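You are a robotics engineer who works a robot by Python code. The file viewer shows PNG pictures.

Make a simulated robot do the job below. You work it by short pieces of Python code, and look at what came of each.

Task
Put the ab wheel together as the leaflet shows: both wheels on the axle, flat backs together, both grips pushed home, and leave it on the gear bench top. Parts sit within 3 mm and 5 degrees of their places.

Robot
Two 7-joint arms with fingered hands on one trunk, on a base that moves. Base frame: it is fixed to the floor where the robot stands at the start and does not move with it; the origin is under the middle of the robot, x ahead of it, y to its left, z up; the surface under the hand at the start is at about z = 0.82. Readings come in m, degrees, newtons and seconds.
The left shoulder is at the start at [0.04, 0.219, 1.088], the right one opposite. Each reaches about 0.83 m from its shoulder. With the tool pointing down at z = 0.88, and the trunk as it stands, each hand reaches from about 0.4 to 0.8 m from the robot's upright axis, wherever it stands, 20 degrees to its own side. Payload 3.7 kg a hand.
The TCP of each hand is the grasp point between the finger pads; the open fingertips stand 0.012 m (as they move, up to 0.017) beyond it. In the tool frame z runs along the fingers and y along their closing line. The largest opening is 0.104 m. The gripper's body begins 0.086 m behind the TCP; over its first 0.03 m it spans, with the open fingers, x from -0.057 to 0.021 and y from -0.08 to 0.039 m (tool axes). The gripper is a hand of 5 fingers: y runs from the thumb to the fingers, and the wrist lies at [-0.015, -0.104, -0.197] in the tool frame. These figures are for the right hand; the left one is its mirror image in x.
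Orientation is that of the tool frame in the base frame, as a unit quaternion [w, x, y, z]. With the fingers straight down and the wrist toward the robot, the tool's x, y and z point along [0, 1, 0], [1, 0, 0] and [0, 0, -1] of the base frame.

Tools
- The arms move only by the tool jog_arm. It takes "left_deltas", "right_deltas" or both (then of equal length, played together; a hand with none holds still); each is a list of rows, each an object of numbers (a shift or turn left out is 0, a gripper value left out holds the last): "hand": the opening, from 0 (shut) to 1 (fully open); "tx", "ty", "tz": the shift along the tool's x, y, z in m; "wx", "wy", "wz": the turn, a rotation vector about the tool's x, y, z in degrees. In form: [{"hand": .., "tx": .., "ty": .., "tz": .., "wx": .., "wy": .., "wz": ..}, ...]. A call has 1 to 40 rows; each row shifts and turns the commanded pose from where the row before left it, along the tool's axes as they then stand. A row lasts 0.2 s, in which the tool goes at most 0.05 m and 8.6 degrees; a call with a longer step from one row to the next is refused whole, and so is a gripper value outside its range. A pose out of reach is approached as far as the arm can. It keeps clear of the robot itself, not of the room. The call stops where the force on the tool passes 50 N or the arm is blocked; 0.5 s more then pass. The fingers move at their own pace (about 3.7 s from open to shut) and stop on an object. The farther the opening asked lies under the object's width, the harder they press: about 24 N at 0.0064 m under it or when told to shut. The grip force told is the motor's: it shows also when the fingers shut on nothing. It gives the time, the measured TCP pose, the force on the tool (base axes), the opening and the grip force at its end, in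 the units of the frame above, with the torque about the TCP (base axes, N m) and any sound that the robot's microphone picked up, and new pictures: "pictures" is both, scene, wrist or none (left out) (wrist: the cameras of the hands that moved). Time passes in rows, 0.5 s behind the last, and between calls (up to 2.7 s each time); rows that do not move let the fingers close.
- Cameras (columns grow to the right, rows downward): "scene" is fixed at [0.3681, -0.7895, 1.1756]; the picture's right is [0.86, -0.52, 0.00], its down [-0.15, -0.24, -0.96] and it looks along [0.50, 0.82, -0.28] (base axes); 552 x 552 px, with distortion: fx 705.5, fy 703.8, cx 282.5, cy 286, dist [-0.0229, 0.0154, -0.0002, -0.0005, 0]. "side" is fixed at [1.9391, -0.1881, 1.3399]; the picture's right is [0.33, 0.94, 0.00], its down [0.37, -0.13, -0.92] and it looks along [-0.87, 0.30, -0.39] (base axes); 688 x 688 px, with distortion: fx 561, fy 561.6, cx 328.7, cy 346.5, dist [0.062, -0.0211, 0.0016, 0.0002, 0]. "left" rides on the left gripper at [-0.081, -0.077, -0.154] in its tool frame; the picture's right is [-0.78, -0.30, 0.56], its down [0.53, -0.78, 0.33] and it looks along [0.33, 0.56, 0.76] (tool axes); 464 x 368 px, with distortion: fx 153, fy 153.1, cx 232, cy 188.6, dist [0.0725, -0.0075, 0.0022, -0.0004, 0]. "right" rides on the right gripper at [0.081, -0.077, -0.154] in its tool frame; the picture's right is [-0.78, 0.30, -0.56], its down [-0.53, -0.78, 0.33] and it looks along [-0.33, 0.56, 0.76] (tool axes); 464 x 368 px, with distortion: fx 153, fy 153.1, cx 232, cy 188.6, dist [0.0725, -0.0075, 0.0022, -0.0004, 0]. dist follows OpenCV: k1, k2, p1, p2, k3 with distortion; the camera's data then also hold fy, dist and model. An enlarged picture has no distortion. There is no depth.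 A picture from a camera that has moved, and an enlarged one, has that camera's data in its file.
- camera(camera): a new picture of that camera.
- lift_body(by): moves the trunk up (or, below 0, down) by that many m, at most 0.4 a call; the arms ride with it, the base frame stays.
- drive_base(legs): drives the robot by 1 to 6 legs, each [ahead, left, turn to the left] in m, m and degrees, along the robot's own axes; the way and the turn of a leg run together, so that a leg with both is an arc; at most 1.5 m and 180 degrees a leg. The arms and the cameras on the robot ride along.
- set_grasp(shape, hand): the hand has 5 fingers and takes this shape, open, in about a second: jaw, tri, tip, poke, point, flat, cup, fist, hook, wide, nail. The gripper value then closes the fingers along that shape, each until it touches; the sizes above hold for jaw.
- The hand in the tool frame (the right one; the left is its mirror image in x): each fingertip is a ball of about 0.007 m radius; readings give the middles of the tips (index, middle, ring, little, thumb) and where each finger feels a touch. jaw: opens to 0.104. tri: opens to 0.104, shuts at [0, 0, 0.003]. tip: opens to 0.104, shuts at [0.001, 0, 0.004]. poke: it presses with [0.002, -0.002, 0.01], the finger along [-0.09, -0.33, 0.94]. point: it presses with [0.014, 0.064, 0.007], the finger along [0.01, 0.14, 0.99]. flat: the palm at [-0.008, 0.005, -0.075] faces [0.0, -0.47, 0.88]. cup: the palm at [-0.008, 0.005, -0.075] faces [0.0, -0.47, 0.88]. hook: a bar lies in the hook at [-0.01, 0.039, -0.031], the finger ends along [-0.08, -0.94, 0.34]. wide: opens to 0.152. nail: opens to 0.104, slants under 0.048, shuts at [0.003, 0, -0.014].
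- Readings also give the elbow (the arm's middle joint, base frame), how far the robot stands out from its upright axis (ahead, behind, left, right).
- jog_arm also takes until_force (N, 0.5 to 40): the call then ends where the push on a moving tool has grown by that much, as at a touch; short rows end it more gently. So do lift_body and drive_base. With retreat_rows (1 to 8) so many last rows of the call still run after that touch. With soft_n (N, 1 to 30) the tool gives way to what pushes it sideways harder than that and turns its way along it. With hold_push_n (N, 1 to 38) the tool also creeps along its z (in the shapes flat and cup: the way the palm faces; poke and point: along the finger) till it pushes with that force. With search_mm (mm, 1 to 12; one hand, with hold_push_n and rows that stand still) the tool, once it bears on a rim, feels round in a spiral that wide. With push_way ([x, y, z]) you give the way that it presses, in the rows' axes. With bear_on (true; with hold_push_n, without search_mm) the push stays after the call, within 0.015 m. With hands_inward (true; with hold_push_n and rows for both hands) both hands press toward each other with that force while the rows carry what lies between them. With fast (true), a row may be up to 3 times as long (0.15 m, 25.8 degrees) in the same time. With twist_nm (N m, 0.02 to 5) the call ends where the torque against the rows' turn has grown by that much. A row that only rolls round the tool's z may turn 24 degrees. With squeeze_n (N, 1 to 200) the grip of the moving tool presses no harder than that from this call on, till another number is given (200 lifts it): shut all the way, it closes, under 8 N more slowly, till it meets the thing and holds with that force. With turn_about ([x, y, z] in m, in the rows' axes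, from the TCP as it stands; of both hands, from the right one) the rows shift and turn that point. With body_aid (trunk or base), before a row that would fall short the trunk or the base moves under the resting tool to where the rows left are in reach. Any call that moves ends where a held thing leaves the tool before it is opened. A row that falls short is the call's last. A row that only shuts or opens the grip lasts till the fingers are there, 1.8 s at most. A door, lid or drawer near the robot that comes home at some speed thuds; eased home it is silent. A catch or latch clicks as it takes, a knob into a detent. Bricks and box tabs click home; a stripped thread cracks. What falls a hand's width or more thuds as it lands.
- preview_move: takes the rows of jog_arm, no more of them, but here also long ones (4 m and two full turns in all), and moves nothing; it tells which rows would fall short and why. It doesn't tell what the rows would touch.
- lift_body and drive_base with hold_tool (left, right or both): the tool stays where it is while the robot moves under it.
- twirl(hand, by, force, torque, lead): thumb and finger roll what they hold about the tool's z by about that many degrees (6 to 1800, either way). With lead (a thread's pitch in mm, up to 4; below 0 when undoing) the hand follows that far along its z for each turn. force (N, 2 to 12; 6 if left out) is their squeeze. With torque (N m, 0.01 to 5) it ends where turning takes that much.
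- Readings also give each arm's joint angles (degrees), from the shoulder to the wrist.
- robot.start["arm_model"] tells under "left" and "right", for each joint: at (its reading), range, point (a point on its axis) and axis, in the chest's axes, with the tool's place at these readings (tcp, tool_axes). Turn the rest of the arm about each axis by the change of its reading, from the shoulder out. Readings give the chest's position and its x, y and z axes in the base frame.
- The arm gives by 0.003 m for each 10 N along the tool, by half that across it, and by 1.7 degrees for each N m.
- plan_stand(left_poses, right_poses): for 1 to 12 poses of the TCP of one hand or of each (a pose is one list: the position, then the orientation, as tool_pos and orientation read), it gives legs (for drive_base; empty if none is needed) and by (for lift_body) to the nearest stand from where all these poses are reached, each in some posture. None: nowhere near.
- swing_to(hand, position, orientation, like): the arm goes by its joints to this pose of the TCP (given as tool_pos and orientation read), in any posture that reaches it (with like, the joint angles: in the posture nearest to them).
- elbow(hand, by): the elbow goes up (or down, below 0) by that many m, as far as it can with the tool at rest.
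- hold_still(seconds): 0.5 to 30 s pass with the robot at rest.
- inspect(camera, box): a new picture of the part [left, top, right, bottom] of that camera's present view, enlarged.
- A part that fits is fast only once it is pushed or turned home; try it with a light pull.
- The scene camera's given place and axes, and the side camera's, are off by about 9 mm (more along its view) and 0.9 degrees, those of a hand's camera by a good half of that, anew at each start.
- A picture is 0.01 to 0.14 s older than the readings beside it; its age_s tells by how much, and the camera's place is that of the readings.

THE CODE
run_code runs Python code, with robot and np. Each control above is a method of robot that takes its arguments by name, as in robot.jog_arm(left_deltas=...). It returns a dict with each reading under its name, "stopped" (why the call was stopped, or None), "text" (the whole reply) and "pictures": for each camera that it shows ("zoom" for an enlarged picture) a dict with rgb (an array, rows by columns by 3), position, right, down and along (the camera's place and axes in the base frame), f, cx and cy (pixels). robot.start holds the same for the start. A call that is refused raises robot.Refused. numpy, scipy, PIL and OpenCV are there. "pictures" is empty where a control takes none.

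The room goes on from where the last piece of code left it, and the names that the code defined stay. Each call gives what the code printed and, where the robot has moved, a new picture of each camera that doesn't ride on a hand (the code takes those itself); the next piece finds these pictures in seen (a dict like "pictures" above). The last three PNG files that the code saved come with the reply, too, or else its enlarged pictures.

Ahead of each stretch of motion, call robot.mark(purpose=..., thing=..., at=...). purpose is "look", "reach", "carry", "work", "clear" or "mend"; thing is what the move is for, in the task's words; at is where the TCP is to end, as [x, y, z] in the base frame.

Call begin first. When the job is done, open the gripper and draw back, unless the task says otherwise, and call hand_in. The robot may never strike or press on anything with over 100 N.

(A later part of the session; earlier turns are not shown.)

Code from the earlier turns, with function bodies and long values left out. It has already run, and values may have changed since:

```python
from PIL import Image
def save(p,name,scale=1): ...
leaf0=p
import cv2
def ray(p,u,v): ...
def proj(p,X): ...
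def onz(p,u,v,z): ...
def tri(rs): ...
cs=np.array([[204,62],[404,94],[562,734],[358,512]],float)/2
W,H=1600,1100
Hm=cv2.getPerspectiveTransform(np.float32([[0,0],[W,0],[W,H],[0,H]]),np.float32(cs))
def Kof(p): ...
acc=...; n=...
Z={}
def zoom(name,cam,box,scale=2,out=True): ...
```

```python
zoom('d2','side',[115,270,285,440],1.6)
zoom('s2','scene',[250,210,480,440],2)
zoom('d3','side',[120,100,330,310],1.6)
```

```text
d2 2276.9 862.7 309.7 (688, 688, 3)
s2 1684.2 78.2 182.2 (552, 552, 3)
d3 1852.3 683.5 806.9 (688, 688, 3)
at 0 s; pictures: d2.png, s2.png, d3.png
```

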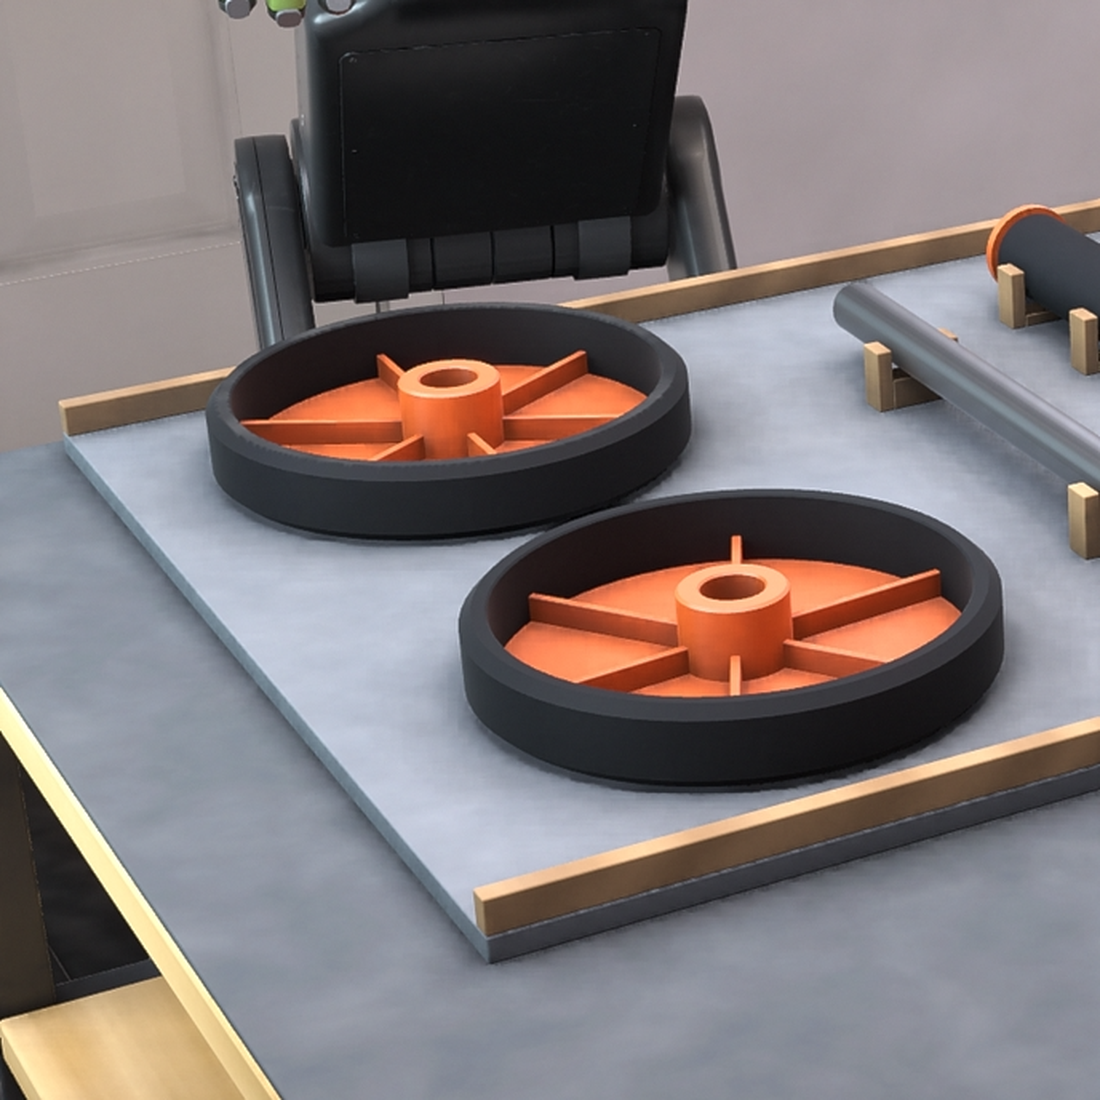

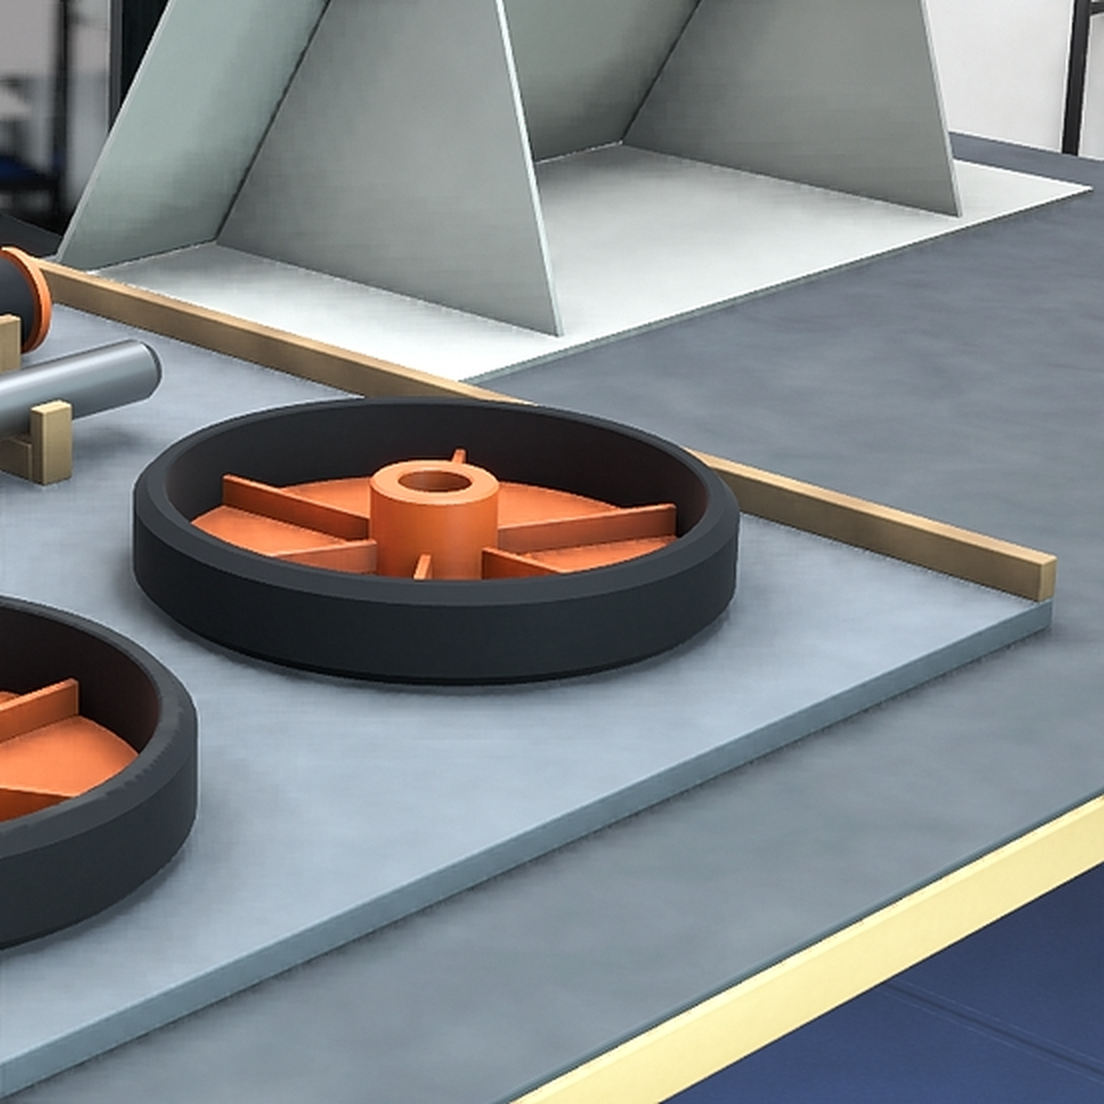

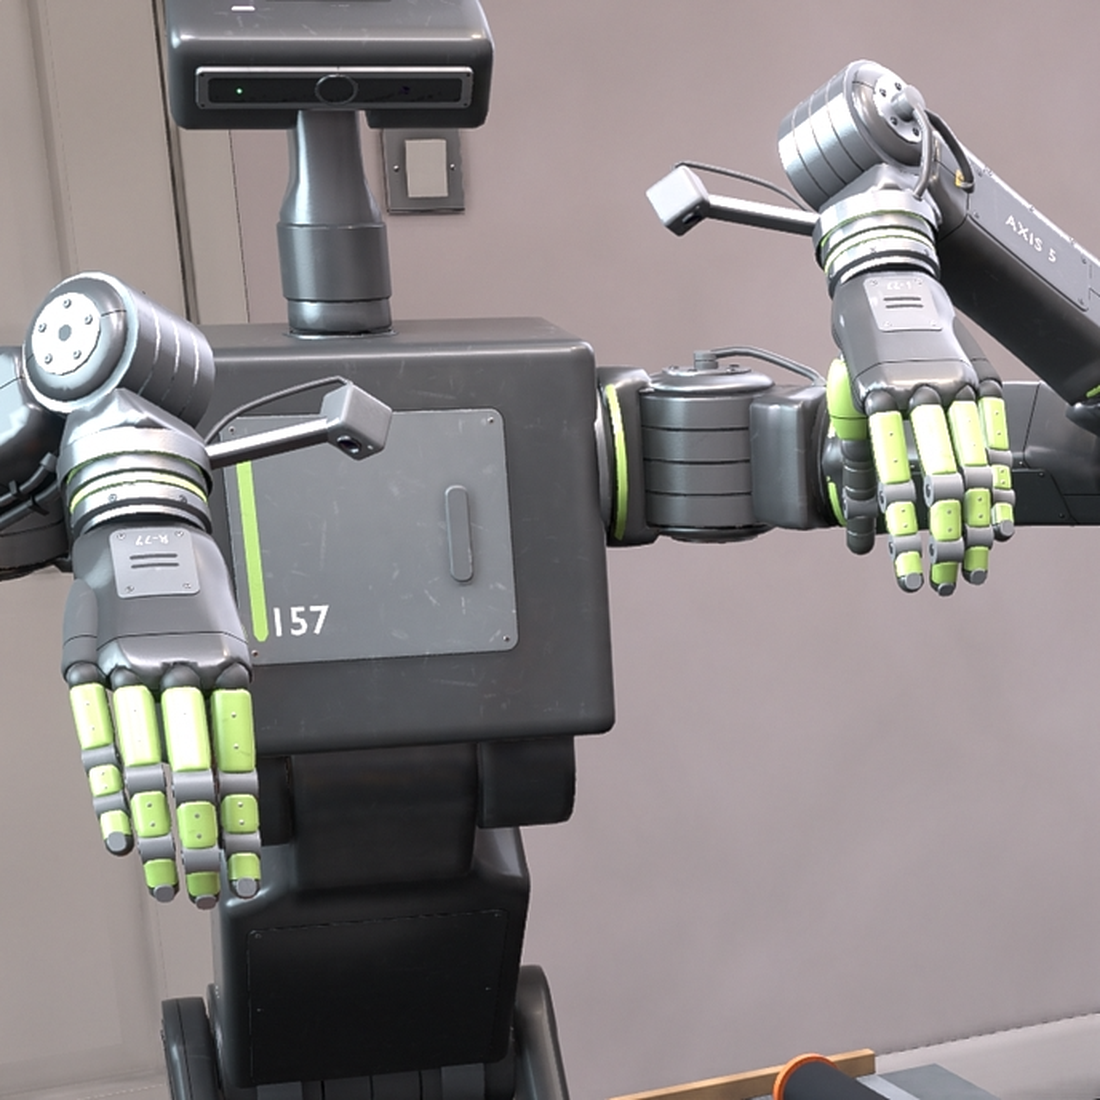

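```python
from scipy.spatial.transform import Rotation as Rot
from scipy.optimize import least_squares
np.set_printoptions(precision=4,suppress=True,linewidth=160)
def Rq(q): return Rot.from_quat([q[1],q[2],q[3],q[0]]).as_matrix()
def qR(R): q=Rot.from_matrix(R).as_quat(); return [float(q[3]),float(q[0]),float(q[1]),float(q[2])]
Z['b']=dict(Z['s1'],f=1490.0,cx=493.0,cy=182.3)
SC=dict(r1=2.5,r2=2.5,l1=2.5,l2=2.5,s1=2,s2=2,b=2,d1=1100/688,d2=1100/688,d3=1100/688)
OBS={
'r1':dict(G1nR=(260,748),G1fR=(405,582),G1fL=(193,493),G2nR=(651,302),G2fR=(725,217),G2nL=(500,215),G2fL=(593,134),AnR=(743,751),AnL=(635,707),AfR=(916,441),AfL=(838,394),An=(603,870),G2h=(543,302)),
'l1':dict(AnL=(783,419),AnR=(858,342),AfL=(453,233),AfR=(512,166),G2nL=(267,461),G2fL=(187,394),G2nR=(351,370),G2fR=(263,307),G1nL=(648,773),G1fL=(516,663),G1fR=(619,558),G1nR=(762,659),An=(966,465),G2h=(349,444),G1c=(777,766)),
's1':dict(G1nR=(202,544),G1fR=(385,498),G2nR=(770,402),G2fR=(911,367),AnR=(526,574),AfR=(961,454),An=(329,613),G2h=(672,410),G1c=(84,556),W1=(746,751),Rt4=(99,298),Rt3=(732,172)),
'd1':dict(G1nR=(337,381),G1fR=(440,444),G2nR=(717,613),G2fR=(848,694),AnR=(148,492),AfR=(440,693),Af=(604,761),G1h=(549,463),G2c=(976,718),NLn=(471,283),NLf=(479,288)),
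'r2':dict(W1=(584,622),W2=(652,199),FRf=(857,208),FRn=(852,215),Rt0=(835,578)),
'l2':dict(W1=(711,470),W2=(245,398),FRf=(279,194),FRn=(288,194)),
'd2':dict(W1=(449,378),W2=(733,587),FRn=(474,889),FRf=(483,900),NRn=(59,401),NRf=(63,405)),
's2':dict(W2=(435,481),FRf=(1056,557),FRn=(1041,562)),
'b':dict(NRn=(675,1008),NRf=(702,998)),
'd3':dict(Rt0=(243,882),Rt1=(203,893),Rt2=(161,885),Rt3=(118,840),Lt0=(908,577),Lt1=(944,582),Lt2=(976,571),Lt3=(1002,523),Lt4=(859,541)),
}
S0=robot.start
KN={}
for h,c in (('right','R'),('left','L')):
    for i,t in enumerate(S0[h+'_fingertips']): KN[c+'t%d'%i]=np.array(S0[h+'_tool_pos'])+Rq(S0[h+'_orientation'])@np.array(t)
cams=['scene','side','left','right']
CAL={c:np.zeros(6) for c in cams}
def corr(p,cal=None):
    c=(cal or CAL)[p['cam']]
    A=np.stack([p['right'],p['down'],p['along']],1).astype(float)
    U,_,Vt=np.linalg.svd(A);A=U@Vt
    B=A@Rot.from_rotvec(c[3:]).as_matrix()
    q=dict(p);q['position']=np.array(p['position'])+A@c[:3];q['right'],q['down'],q['along']=B.T
    return q
def px(n,uv): return (np.array(uv,float)+0.5)/SC[n]-0.5
names={}
for n,o in OBS.items():
    for k,uv in o.items():
        if k not in KN: names.setdefault(k,[]).append((n,uv))
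free=[k for k,v in names.items() if len(set(Z[n]['cam'] for n,_ in v))>1]
X0={k:tri([ray(Z[n],*px(n,uv)) for n,uv in names[k]])[0] for k in free}
groups=[[k for k in free if k[0]=='G' and len(k)==4],[k for k in free if k[0]=='A' and len(k)==3],['W1','W2'],['FRf','FRn','NRn','NRf'],['G2h','G1c']]
def res(x,verbose=False):
    cal={c:x[6*i:6*i+6] for i,c in enumerate(cams)}
    X={k:x[24+3*i:27+3*i] for i,k in enumerate(free)}
    r=[]
    for n,o in OBS.items():
        p=corr(Z[n],cal)
        for k,uv in o.items():
            P=KN.get(k,X.get(k))
            if P is None: continue
            e=(proj(p,P)[0]-px(n,uv))/p['f']*((P-p['position'])@p['along'])
            if verbose and np.linalg.norm(e)>0.0008: print(n,k,e*1000)
            r+=list(e/(0.0012 if k in KN else 0.0005))
    for c in cams:
        s=1 if c in('scene','side') else 0.55
        r+=list(cal[c][:3]/(np.array([.005,.005,.008])*s))+list(cal[c][3:]/(np.radians(0.55)*s))
    for g in groups:
        z=np.array([X[k][2] for k in g]); r+=list((z-z.mean())/0.0003)
    return np.array(r)
sol=least_squares(res,np.concatenate([np.zeros(24)]+[X0[k] for k in free]),loss='soft_l1')
res(sol.x,True)
CAL={c:sol.x[6*i:6*i+6] for i,c in enumerate(cams)}
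for c in cams: print(c,CAL[c][:3]*1000,np.degrees(CAL[c][3:]))
PT={k:sol.x[24+3*i:27+3*i] for i,k in enumerate(free)}
for k in sorted(PT): print(k,PT[k])
for k,z in (('Af',PT['An'][2]),('G1h',PT['G2h'][2]),('G2c',PT['G2h'][2]),('NLn',PT['NRn'][2])):
    n,uv=names[k][0];PT[k]=onz(corr(Z[n]),*px(n,uv),z);print(k,PT[k])
```

```text
s1 Rt3 [-1.4484  0.375 ]
r2 FRf [-1.4818 -0.2256]
r2 FRn [ 0.8755 -0.0384]
r2 Rt0 [0.3148 1.0105]
l2 W2 [-0.7367  0.3658]
d3 Rt0 [-0.3951  1.0766]
d3 Rt1 [-0.01   -1.0884]
d3 Rt3 [0.3825 1.2073]
d3 Lt0 [1.1585 1.3235]
d3 Lt1 [-0.0105 -1.1937]
d3 Lt2 [-1.0263 -0.7665]
d3 Lt3 [-0.5532  2.9696]
d3 Lt4 [ 1.3811 -0.7683]
scene [-6.2476  6.256  15.2655] [-0.4126 -1.3854 -0.5025]
side [-4.1565  0.5386 -0.9928] [-0.3852  0.252  -0.3935]
left [ 0.6742  5.3693 -0.2636] [0.1388 0.1321 0.0117]
right [-6.5429  2.8966  0.1496] [ 0.3474 -0.5404  0.3035]
AfL [0.8221 0.1221 0.8525]
AfR [0.8286 0.0951 0.8526]
An [0.6184 0.0591 0.851 ]
AnL [0.6662 0.0842 0.8526]
AnR [0.6731 0.0573 0.8526]
FRf [ 1.0272 -0.1303  0.8397]
FRn [ 1.0203 -0.1316  0.8398]
G1c [0.5729 0.1384 0.8509]
G1fL [0.651  0.1797 0.8526]
G1fR [0.661  0.1401 0.8525]
G1nR [0.6027 0.126  0.8526]
G2fL [0.8494 0.2278 0.8525]
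G2fR [0.8594 0.1885 0.8525]
G2h [0.7731 0.1881 0.8509]
G2nL [0.7913 0.2141 0.8525]
G2nR [0.801  0.1742 0.8525]
NRf [ 0.6067 -0.2328  0.8399]
NRn [ 0.5999 -0.234   0.8398]
W1 [ 0.6686 -0.0992  0.858 ]
W2 [ 0.8825 -0.0344  0.8581]
Af [0.8764 0.1219 0.851 ]
G1h [0.6803 0.1654 0.8509]
G2c [0.8798 0.2139 0.8509]
NLn [0.494  0.1947 0.8398]
at 0 s; pictures: none, as the robot has not moved
```

```python
def unit(v): v=np.array(v,float); return v/np.linalg.norm(v)
def circle(c,a,r,n=90):
    a=unit(a);u=unit(np.cross(a,[0.3,0.5,0.81]));v=np.cross(a,u);t=np.linspace(0,2*np.pi,n)
    return np.array(c)+r*(np.outer(np.cos(t),u)+np.outer(np.sin(t),v))
def overlay(p,curves,name,scale=2,col=(0,255,0),pts=[]):
    q=corr(p)
    im=np.array(Image.fromarray(p['rgb'].astype(np.uint8)).resize((int(p['rgb'].shape[1]*scale),int(p['rgb'].shape[0]*scale)),Image.LANCZOS))
    for cv_ in curves:
        uv=(proj(q,cv_)+0.5)*scale-0.5
        ok=((np.array(cv_)-q['position'])@q['along'])>0.01
        for (u,v),o in zip(uv,ok):
            if o and abs(u)<1e4 and abs(v)<1e4: cv2.circle(im,(int(round(u*8)),int(round(v*8))),8,col,-1,cv2.LINE_AA,3)
    for P in pts:
        u,v=((proj(q,P)+0.5)*scale-0.5)[0]
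        if abs(u)<1e4 and abs(v)<1e4: cv2.drawMarker(im,(int(round(u)),int(round(v))),(255,0,255),cv2.MARKER_CROSS,12,1)
    Image.fromarray(im).save(name)
ez=np.array([0,0,1.])
U=unit(PT['Af']-PT['An']);V=np.cross(ez,U);print(U,np.degrees(np.arctan2(U[1],U[0])),np.linalg.norm(PT['Af']-PT['An']),np.linalg.norm(PT['G1h']-PT['G1c']),np.linalg.norm(PT['G2h']-PT['G2c']))
def vert(n,uv,P):
    o,d=ray(corr(Z[n]),*px(n,uv)); t=((P-o)[:2]@d[:2])/(d[:2]@d[:2]); return o+t*d
print('tray top',vert('s2',(1040,601),PT['FRn']),'bench',vert('s2',(1052,624),PT['FRf']),vert('b',(676,1058),PT['NRn']),vert('b',(677,1090),PT['NRn']),vert('d2',(486,936),PT['FRf']),vert('d2',(489,963),PT['FRf']))
def wheel_curves(hub,a,R=0.09,T=0.028,Hh=0.032):
    a=unit(a);b=hub-a*Hh
    return [circle(hub,a,0.0105),circle(hub-a*.001,a,0.018),circle(b+a*0.003,a,R,200),circle(b+a*(T-0.003),a,R,200),circle(b+a*T,a,R-0.01,200),circle(b+a*0.006,a,R-0.01,200)]
def grip_curves(h,a):
    a=unit(a) # from the hole to the cap
    return [circle(h,a,0.0105,50),circle(h+a*.001,a,0.02,60),circle(h+a*0.005,a,0.017,60),circle(h+a*0.104,a,0.017,60),circle(h+a*0.107,a,0.02,60),circle(h+a*0.11,a,0.017,60)]
def axle_curves(e,a,L=0.265):
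    a=unit(a)
    return [circle(e,a,0.008,40),circle(e+a*L,a,0.008,40)]+[circle(e+a*s,a,0.01,40) for s in np.linspace(0.004,L-0.004,6)]
cv_=wheel_curves(PT['W1'],ez)+wheel_curves(PT['W2'],ez)+grip_curves(PT['G1h'],-U)+grip_curves(PT['G2h'],U)+axle_curves(PT['An'],U)
overlay(Z['s1'],cv_,'a.png',2.5);overlay(Z['d1'],cv_,'b.png',2);overlay(Z['r2'],cv_,'c.png',3)
```

```text
[0.9716 0.2364 0.    ] 13.677096132642106 0.2655520714378277 0.11074424161355412 0.10974781008575424
tray top [ 1.0207 -0.132   0.8283] bench [ 1.0275 -0.1306  0.8197] [ 0.5997 -0.2339  0.8275] [ 0.5997 -0.2339  0.8195] [ 1.0272 -0.1303  0.8283] [ 1.0272 -0.1302  0.8197]
at 0 s; pictures: a.png, b.png, c.png
```

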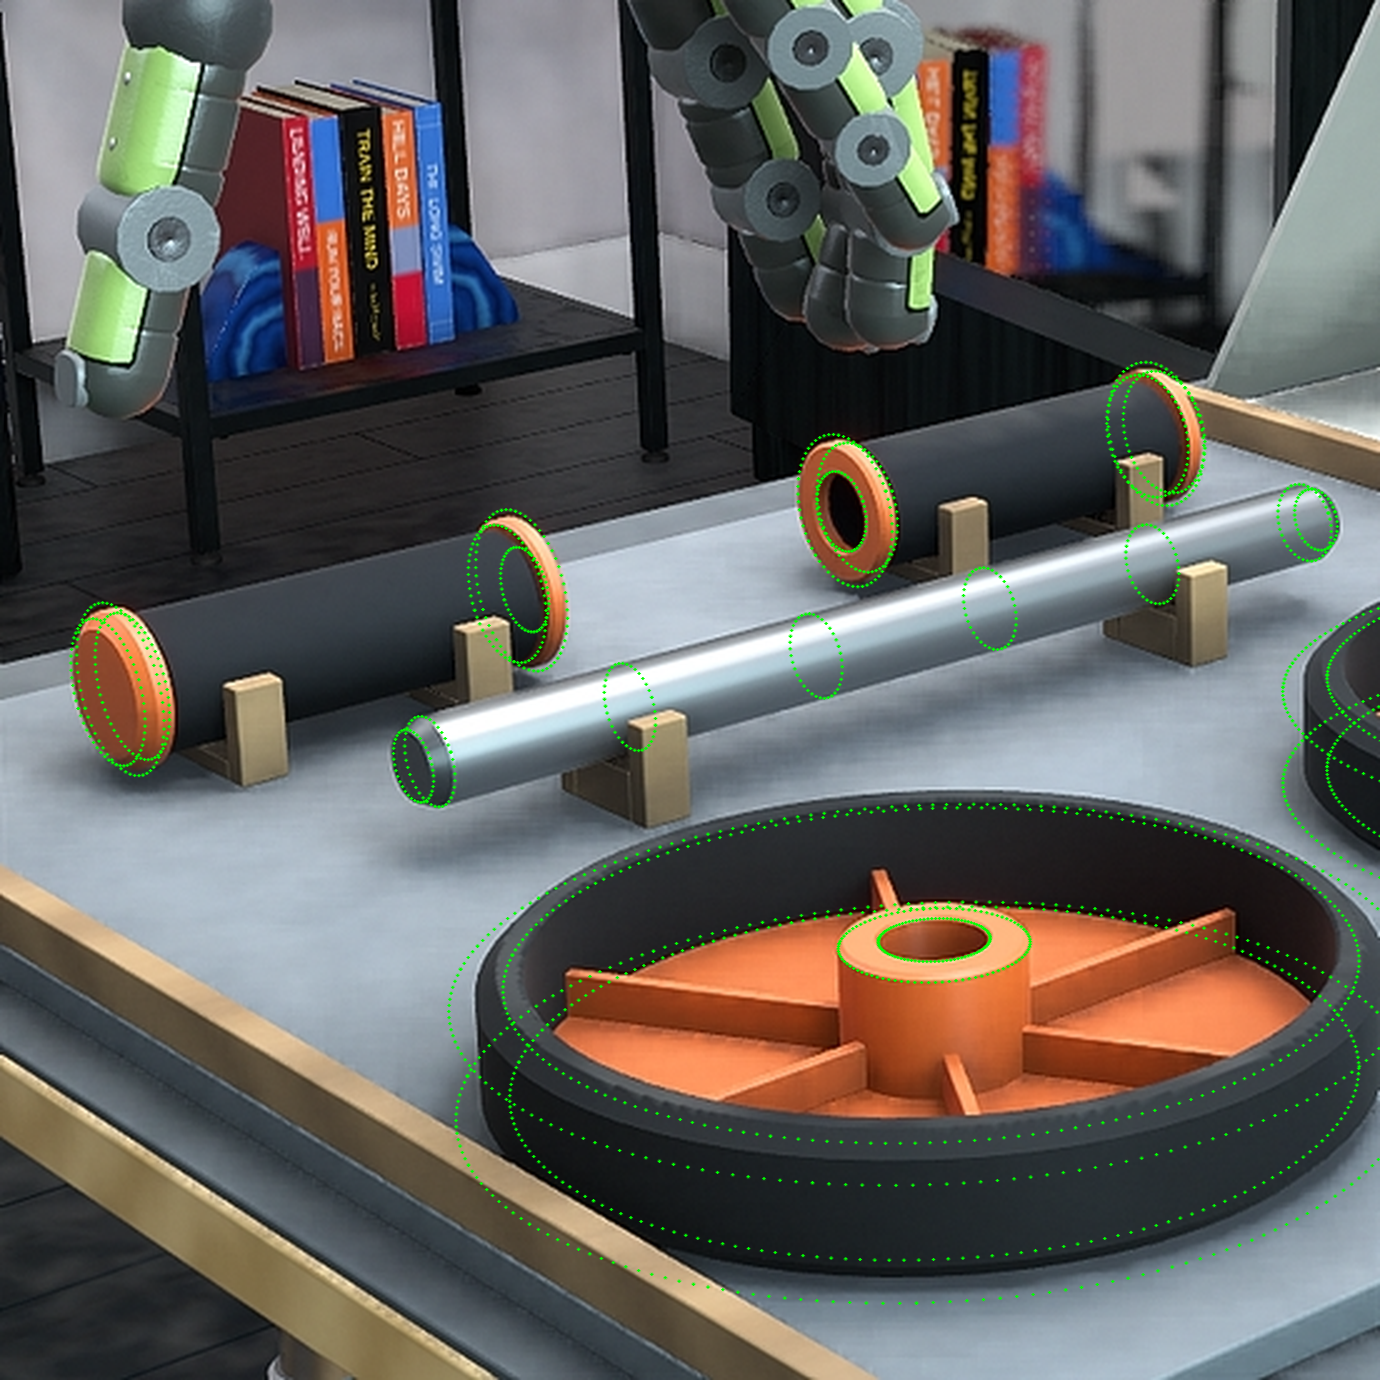

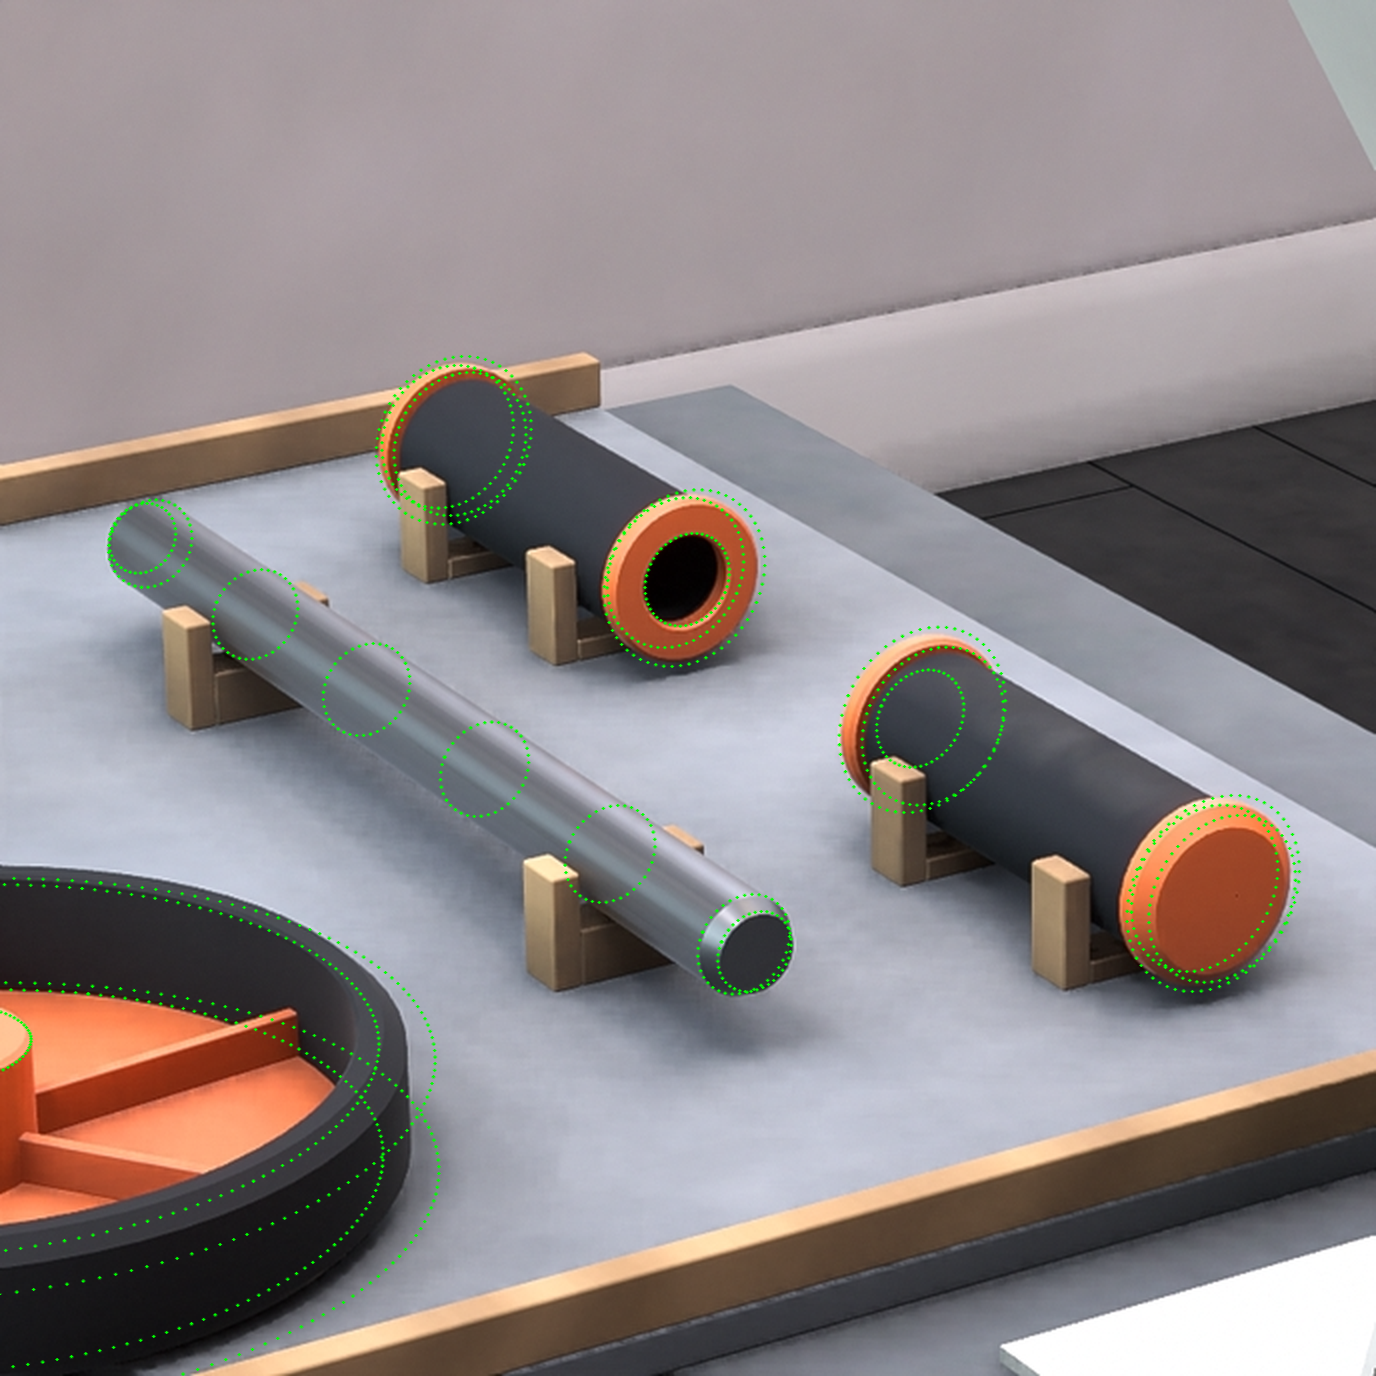

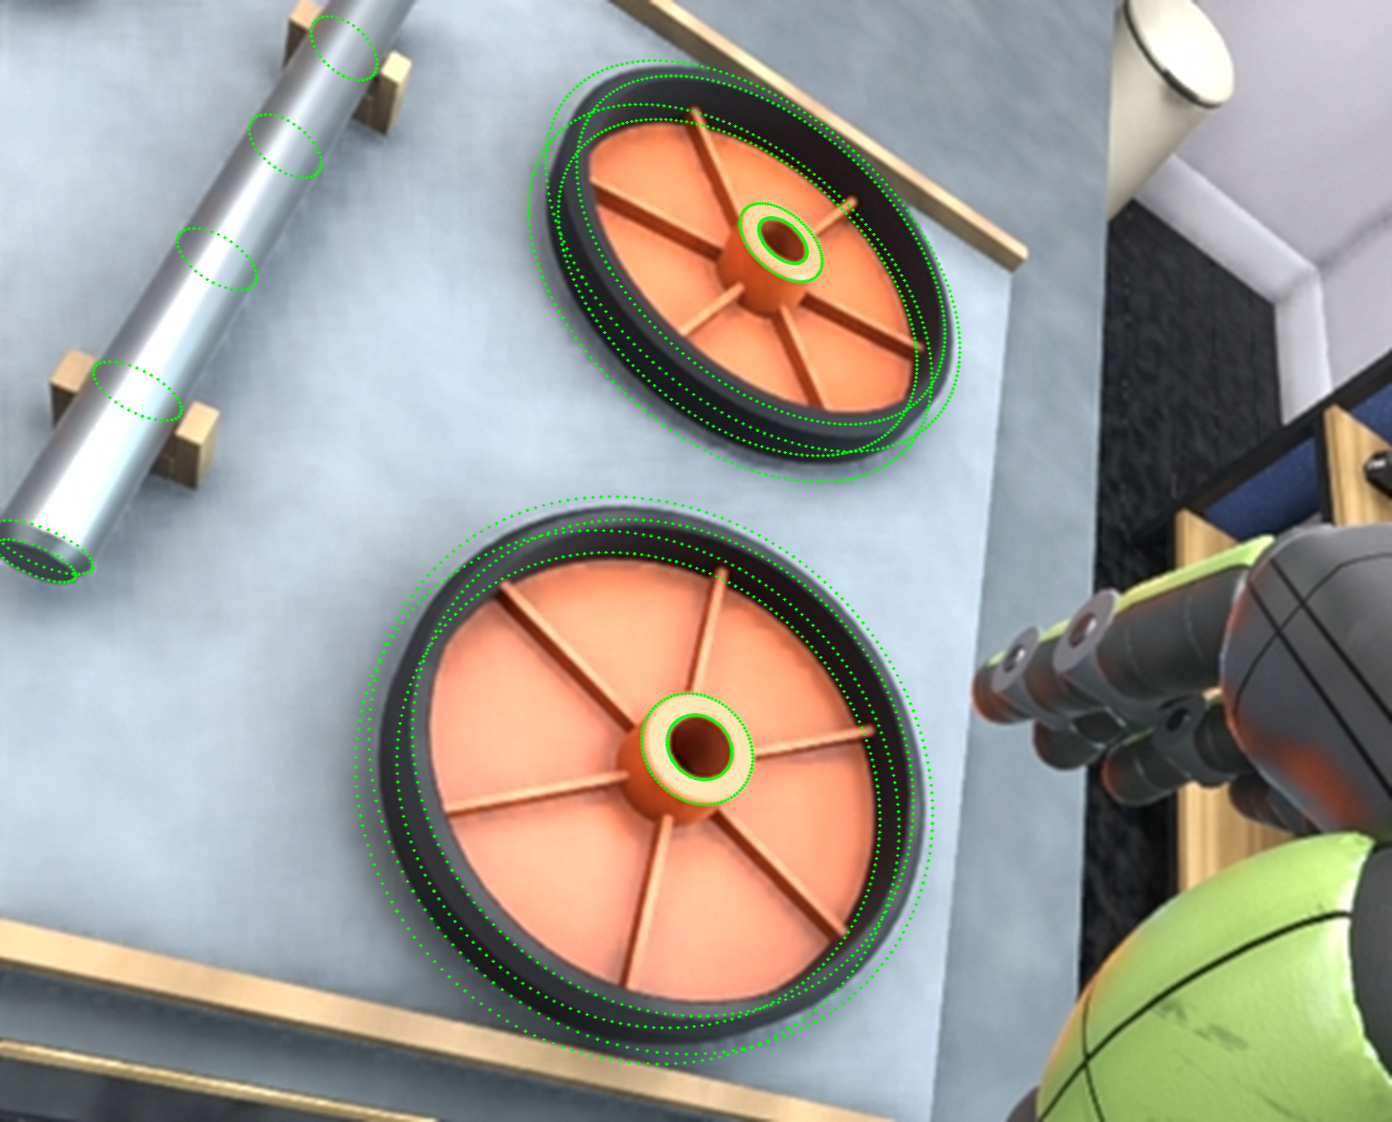

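```python
F={}
for c in cams:
    p=robot.camera(camera=c)['pictures'][c];p['cam']=c;F[c]=p
ZB=0.8197;ZT=0.828
def uv_(P): P=np.array(P); return np.array([P@U,P@V,P[2]])
def W_(u,v,z): return u*U+v*V+z*ez
for nm,c,uv in [('nearR','scene',(246,497)),('nearR','side',(93,346)),('farR','side',(299,652)),('farL','side',(615,477)),('leafbase nR','side',(322,388)),('leafbase fR','side',(481,503)),('leafbase fL','side',(567,461))]:
    print(nm,uv_(onz(corr(F[c]),*uv,ZB)))
print('nearL',uv_(onz(corr(Z['d1']),*px('d1',(584,308)),ZB)))
print('leaf top near',uv_(tri([ray(corr(F['scene']),323,125),ray(corr(F['side']),341,257)])[0]))
for k in sorted(PT): print(k,uv_(PT[k]))
zoom('lb','left',[340,220,464,368],2);zoom('rb','right',[0,280,130,368],2);zoom('lc','left',[260,80,460,260],2)
```

```text
nearR [ 0.5098 -0.4424  0.8197]
nearR [ 0.5281 -0.4407  0.8197]
farR [ 1.4743 -0.44    0.8197]
farL [1.4738 0.1165 0.8197]
leafbase nR [ 0.9916 -0.1055  0.8197]
leafbase fR [ 1.4104 -0.1031  0.8197]
leafbase fL [1.4098 0.0912 0.8197]
nearL [0.5134 0.1192 0.8197]
leaf top near [ 0.9945 -0.0664  1.0845]
Af [ 0.8803 -0.0888  0.851 ]
AfL [ 0.8276 -0.0757  0.8525]
AfR [ 0.8276 -0.1035  0.8526]
An [ 0.6148 -0.0888  0.851 ]
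AnL [ 0.6672 -0.0758  0.8526]
AnR [ 0.6676 -0.1034  0.8526]
FRf [ 0.9673 -0.3695  0.8397]
FRn [ 0.9602 -0.3691  0.8398]
G1c [ 0.5894 -0.001   0.8509]
G1fL [0.675  0.0207 0.8526]
G1fR [ 0.6754 -0.0201  0.8525]
G1h [ 0.7002 -0.0001  0.8509]
G1nR [ 0.6154 -0.0201  0.8526]
G2c [ 0.9054 -0.0002  0.8509]
G2fL [0.8792 0.0205 0.8525]
G2fR [ 0.8796 -0.02    0.8525]
G2h [ 0.7957 -0.0001  0.8509]
G2nL [0.8195 0.021  0.8525]
G2nR [ 0.8195 -0.0201  0.8525]
NLn [0.526  0.0724 0.8398]
NRf [ 0.5344 -0.3697  0.8399]
NRn [ 0.5276 -0.3692  0.8398]
W1 [ 0.6262 -0.2545  0.858 ]
W2 [ 0.8493 -0.2421  0.8581]
lb 423.4 -141.9 -76.6 (374, 464, 3)
rb 624.3 842.9 -310.4 (374, 464, 3)
lc 326.2 -2.9 224.6 (374, 464, 3)
at 0 s; pictures: lb.png, rb.png, lc.png
```

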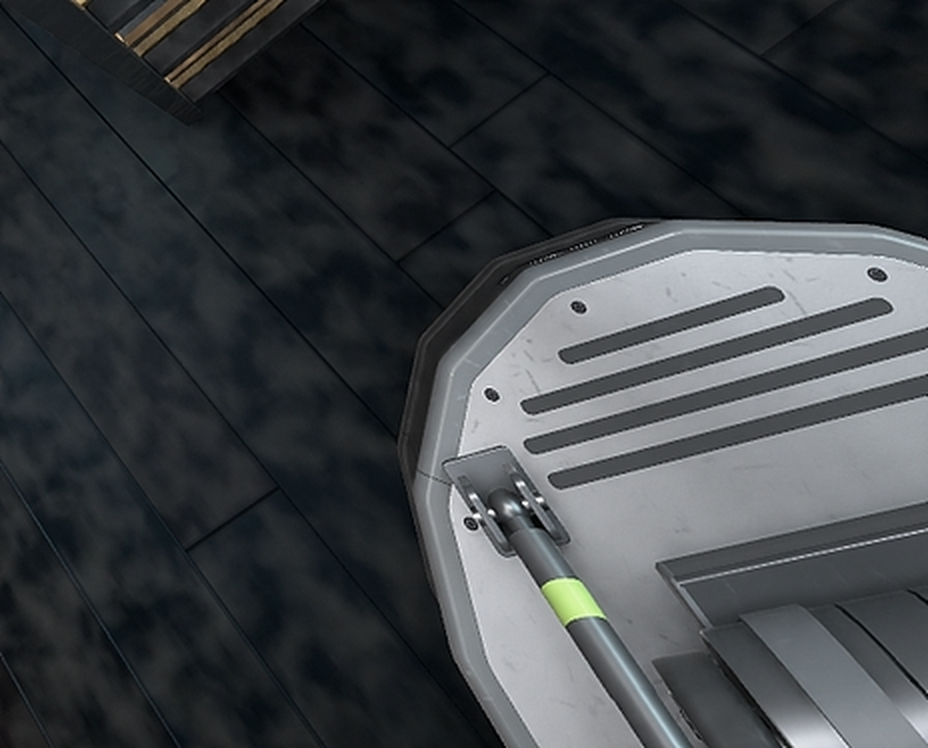

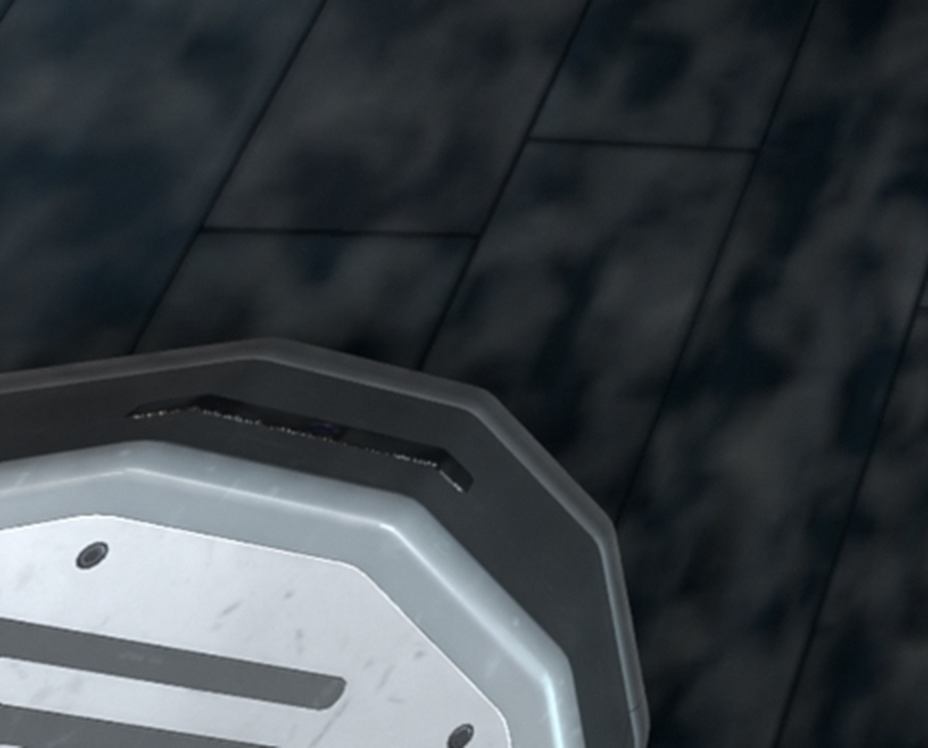

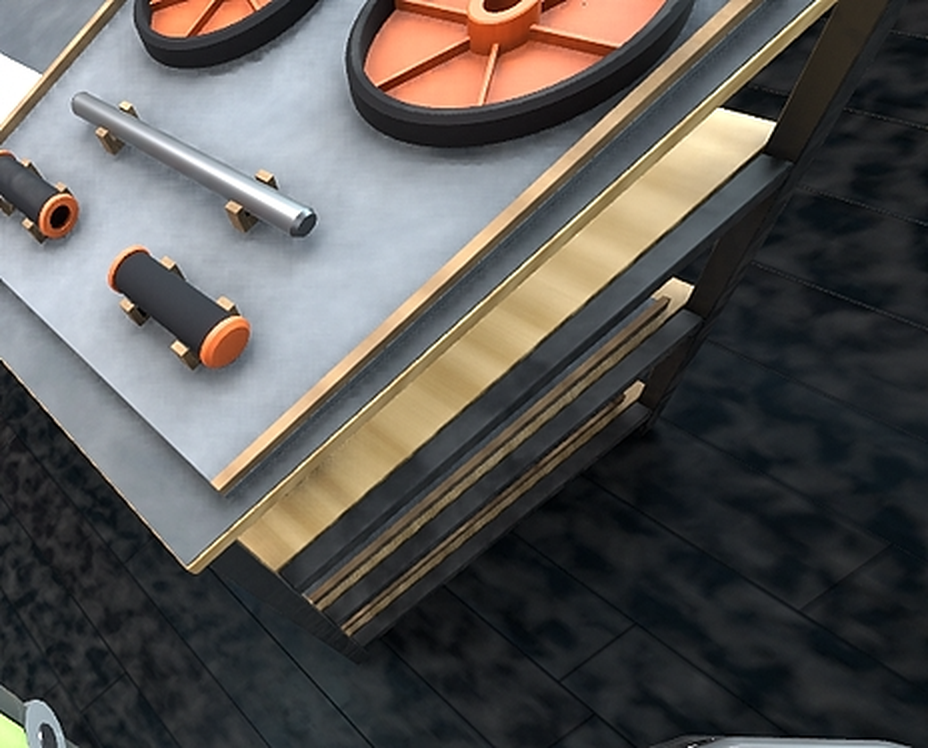

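```python
SC.update(lb=2,rb=2,lc=2)
for z in (0.04,0.12,0.2,0.3):
    print(z,[onz(corr(Z['lb']),*px('lb',uv),z)[:2].round(3) for uv in [(870,224),(612,218),(485,265),(418,342),(398,445)]])
    print('  ',[onz(corr(Z['rb']),*px('rb',uv),z)[:2].round(3) for uv in [(0,374),(272,338),(483,388),(613,522),(648,720)]])
print('screw',tri([ray(corr(Z['lb']),*px('lb',(877,274))),ray(corr(Z['rb']),*px('rb',(92,555)))]))
print('leg',uv_(onz(corr(Z['lc']),*px('lc',(358,662)),0)),uv_(onz(corr(Z['lc']),*px('lc',(652,432)),0)))
AM=S0['arm_model']
def rv(a,t):
    a=a/np.linalg.norm(a);K=np.array([[0,-a[2],a[1]],[a[2],0,-a[0]],[-a[1],a[0],0]]);return np.eye(3)+np.sin(t)*K+(1-np.cos(t))*K@K
AMn={h:dict(at=np.array(m['at']),rg=np.array(m['range']),pt=np.array(m['point']),ax=np.array(m['axis']),tcp=np.array(m['tcp']),R=np.array(m['tool_axes']).T) for h,m in AM.items()}
def fk(h,q):
    m=AMn[h];R=np.eye(3);t=np.zeros(3);P=[];A=[]
    for i in range(7):
        P.append(R@m['pt'][i]+t);A.append(R@m['ax'][i])
        Ri=rv(m['ax'][i],np.radians(q[i]-m['at'][i]));t=t+R@(m['pt'][i]-Ri@m['pt'][i]);R=R@Ri
    return R@m['tcp']+t,R@m['R'],np.array(P),np.array(A)
for h in AMn:
    p,R,P,A=fk(h,np.zeros(7));print(h,p,'\n',R,'\n',P,'\n',A)
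```

```text
0.04 [array([ 0.193, -0.197]), array([ 0.254, -0.051]), array([0.252, 0.062]), array([0.212, 0.154]), array([0.142, 0.223])]
   [array([0.212, 0.145]), array([0.248, 0.056]), array([ 0.249, -0.047]), array([ 0.208, -0.147]), array([ 0.135, -0.219])]
0.12 [array([ 0.203, -0.174]), array([ 0.259, -0.037]), array([0.257, 0.068]), array([0.22 , 0.154]), array([0.154, 0.218])]
   [array([0.233, 0.132]), array([0.266, 0.049]), array([ 0.267, -0.047]), array([ 0.229, -0.139]), array([ 0.161, -0.206])]
0.2 [array([ 0.212, -0.15 ]), array([ 0.265, -0.024]), array([0.263, 0.074]), array([0.228, 0.154]), array([0.167, 0.214])]
   [array([0.253, 0.118]), array([0.284, 0.042]), array([ 0.285, -0.047]), array([ 0.25 , -0.132]), array([ 0.188, -0.193])]
0.3 [array([ 0.224, -0.121]), array([ 0.271, -0.007]), array([0.269, 0.082]), array([0.238, 0.154]), array([0.183, 0.208])]
   [array([0.279, 0.101]), array([0.307, 0.033]), array([ 0.308, -0.046]), array([ 0.276, -0.123]), array([ 0.221, -0.178])]
screw (array([ 0.279 , -0.0069,  0.5743]), [0.045, 0.045])
leg [0.5178 0.1104 0.    ] [ 0.5097 -0.4174  0.    ]
left [ 0.0042  0.2041 -0.8296] 
 [[-0.      0.7999 -0.6001]
 [ 1.      0.0004  0.0004]
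 [ 0.0006 -0.6001 -0.7999]] 
 [[ 0.0378  0.1499  0.0008]
 [ 0.0378  0.2185  0.0008]
 [ 0.0379  0.2185 -0.0943]
 [ 0.0584  0.2187 -0.3163]
 [ 0.0386  0.2188 -0.41  ]
 [ 0.039   0.2189 -0.6091]
 [ 0.0391  0.219  -0.6642]] 
 [[ 0.     -1.     -0.0006]
 [ 1.     -0.      0.002 ]
 [-0.0021 -0.0006  1.    ]
 [-0.     -1.     -0.0006]
 [-0.0021 -0.0006  1.    ]
 [-0.0001 -1.     -0.0006]
 [-0.0021 -0.0006  1.    ]]
right [ 0.0041 -0.2043 -0.83  ] 
 [[ 0.      0.7999 -0.6001]
 [ 1.      0.0004  0.0006]
 [ 0.0007 -0.6001 -0.7999]] 
 [[ 0.0378 -0.1513  0.0006]
 [ 0.0377 -0.2198  0.0006]
 [ 0.038  -0.2197 -0.0946]
 [ 0.0584 -0.2196 -0.3166]
 [ 0.0386 -0.2195 -0.4103]
 [ 0.039  -0.2195 -0.6094]
 [ 0.0391 -0.2194 -0.6645]] 
 [[ 0.     -1.     -0.0006]
 [-1.      0.     -0.0021]
 [ 0.002   0.0006 -1.    ]
 [-0.     -1.     -0.0007]
 [ 0.002   0.0006 -1.    ]
 [-0.     -1.     -0.0006]
 [ 0.0021  0.0006 -1.    ]]
at 0 s; pictures: none, as the robot has not moved
```

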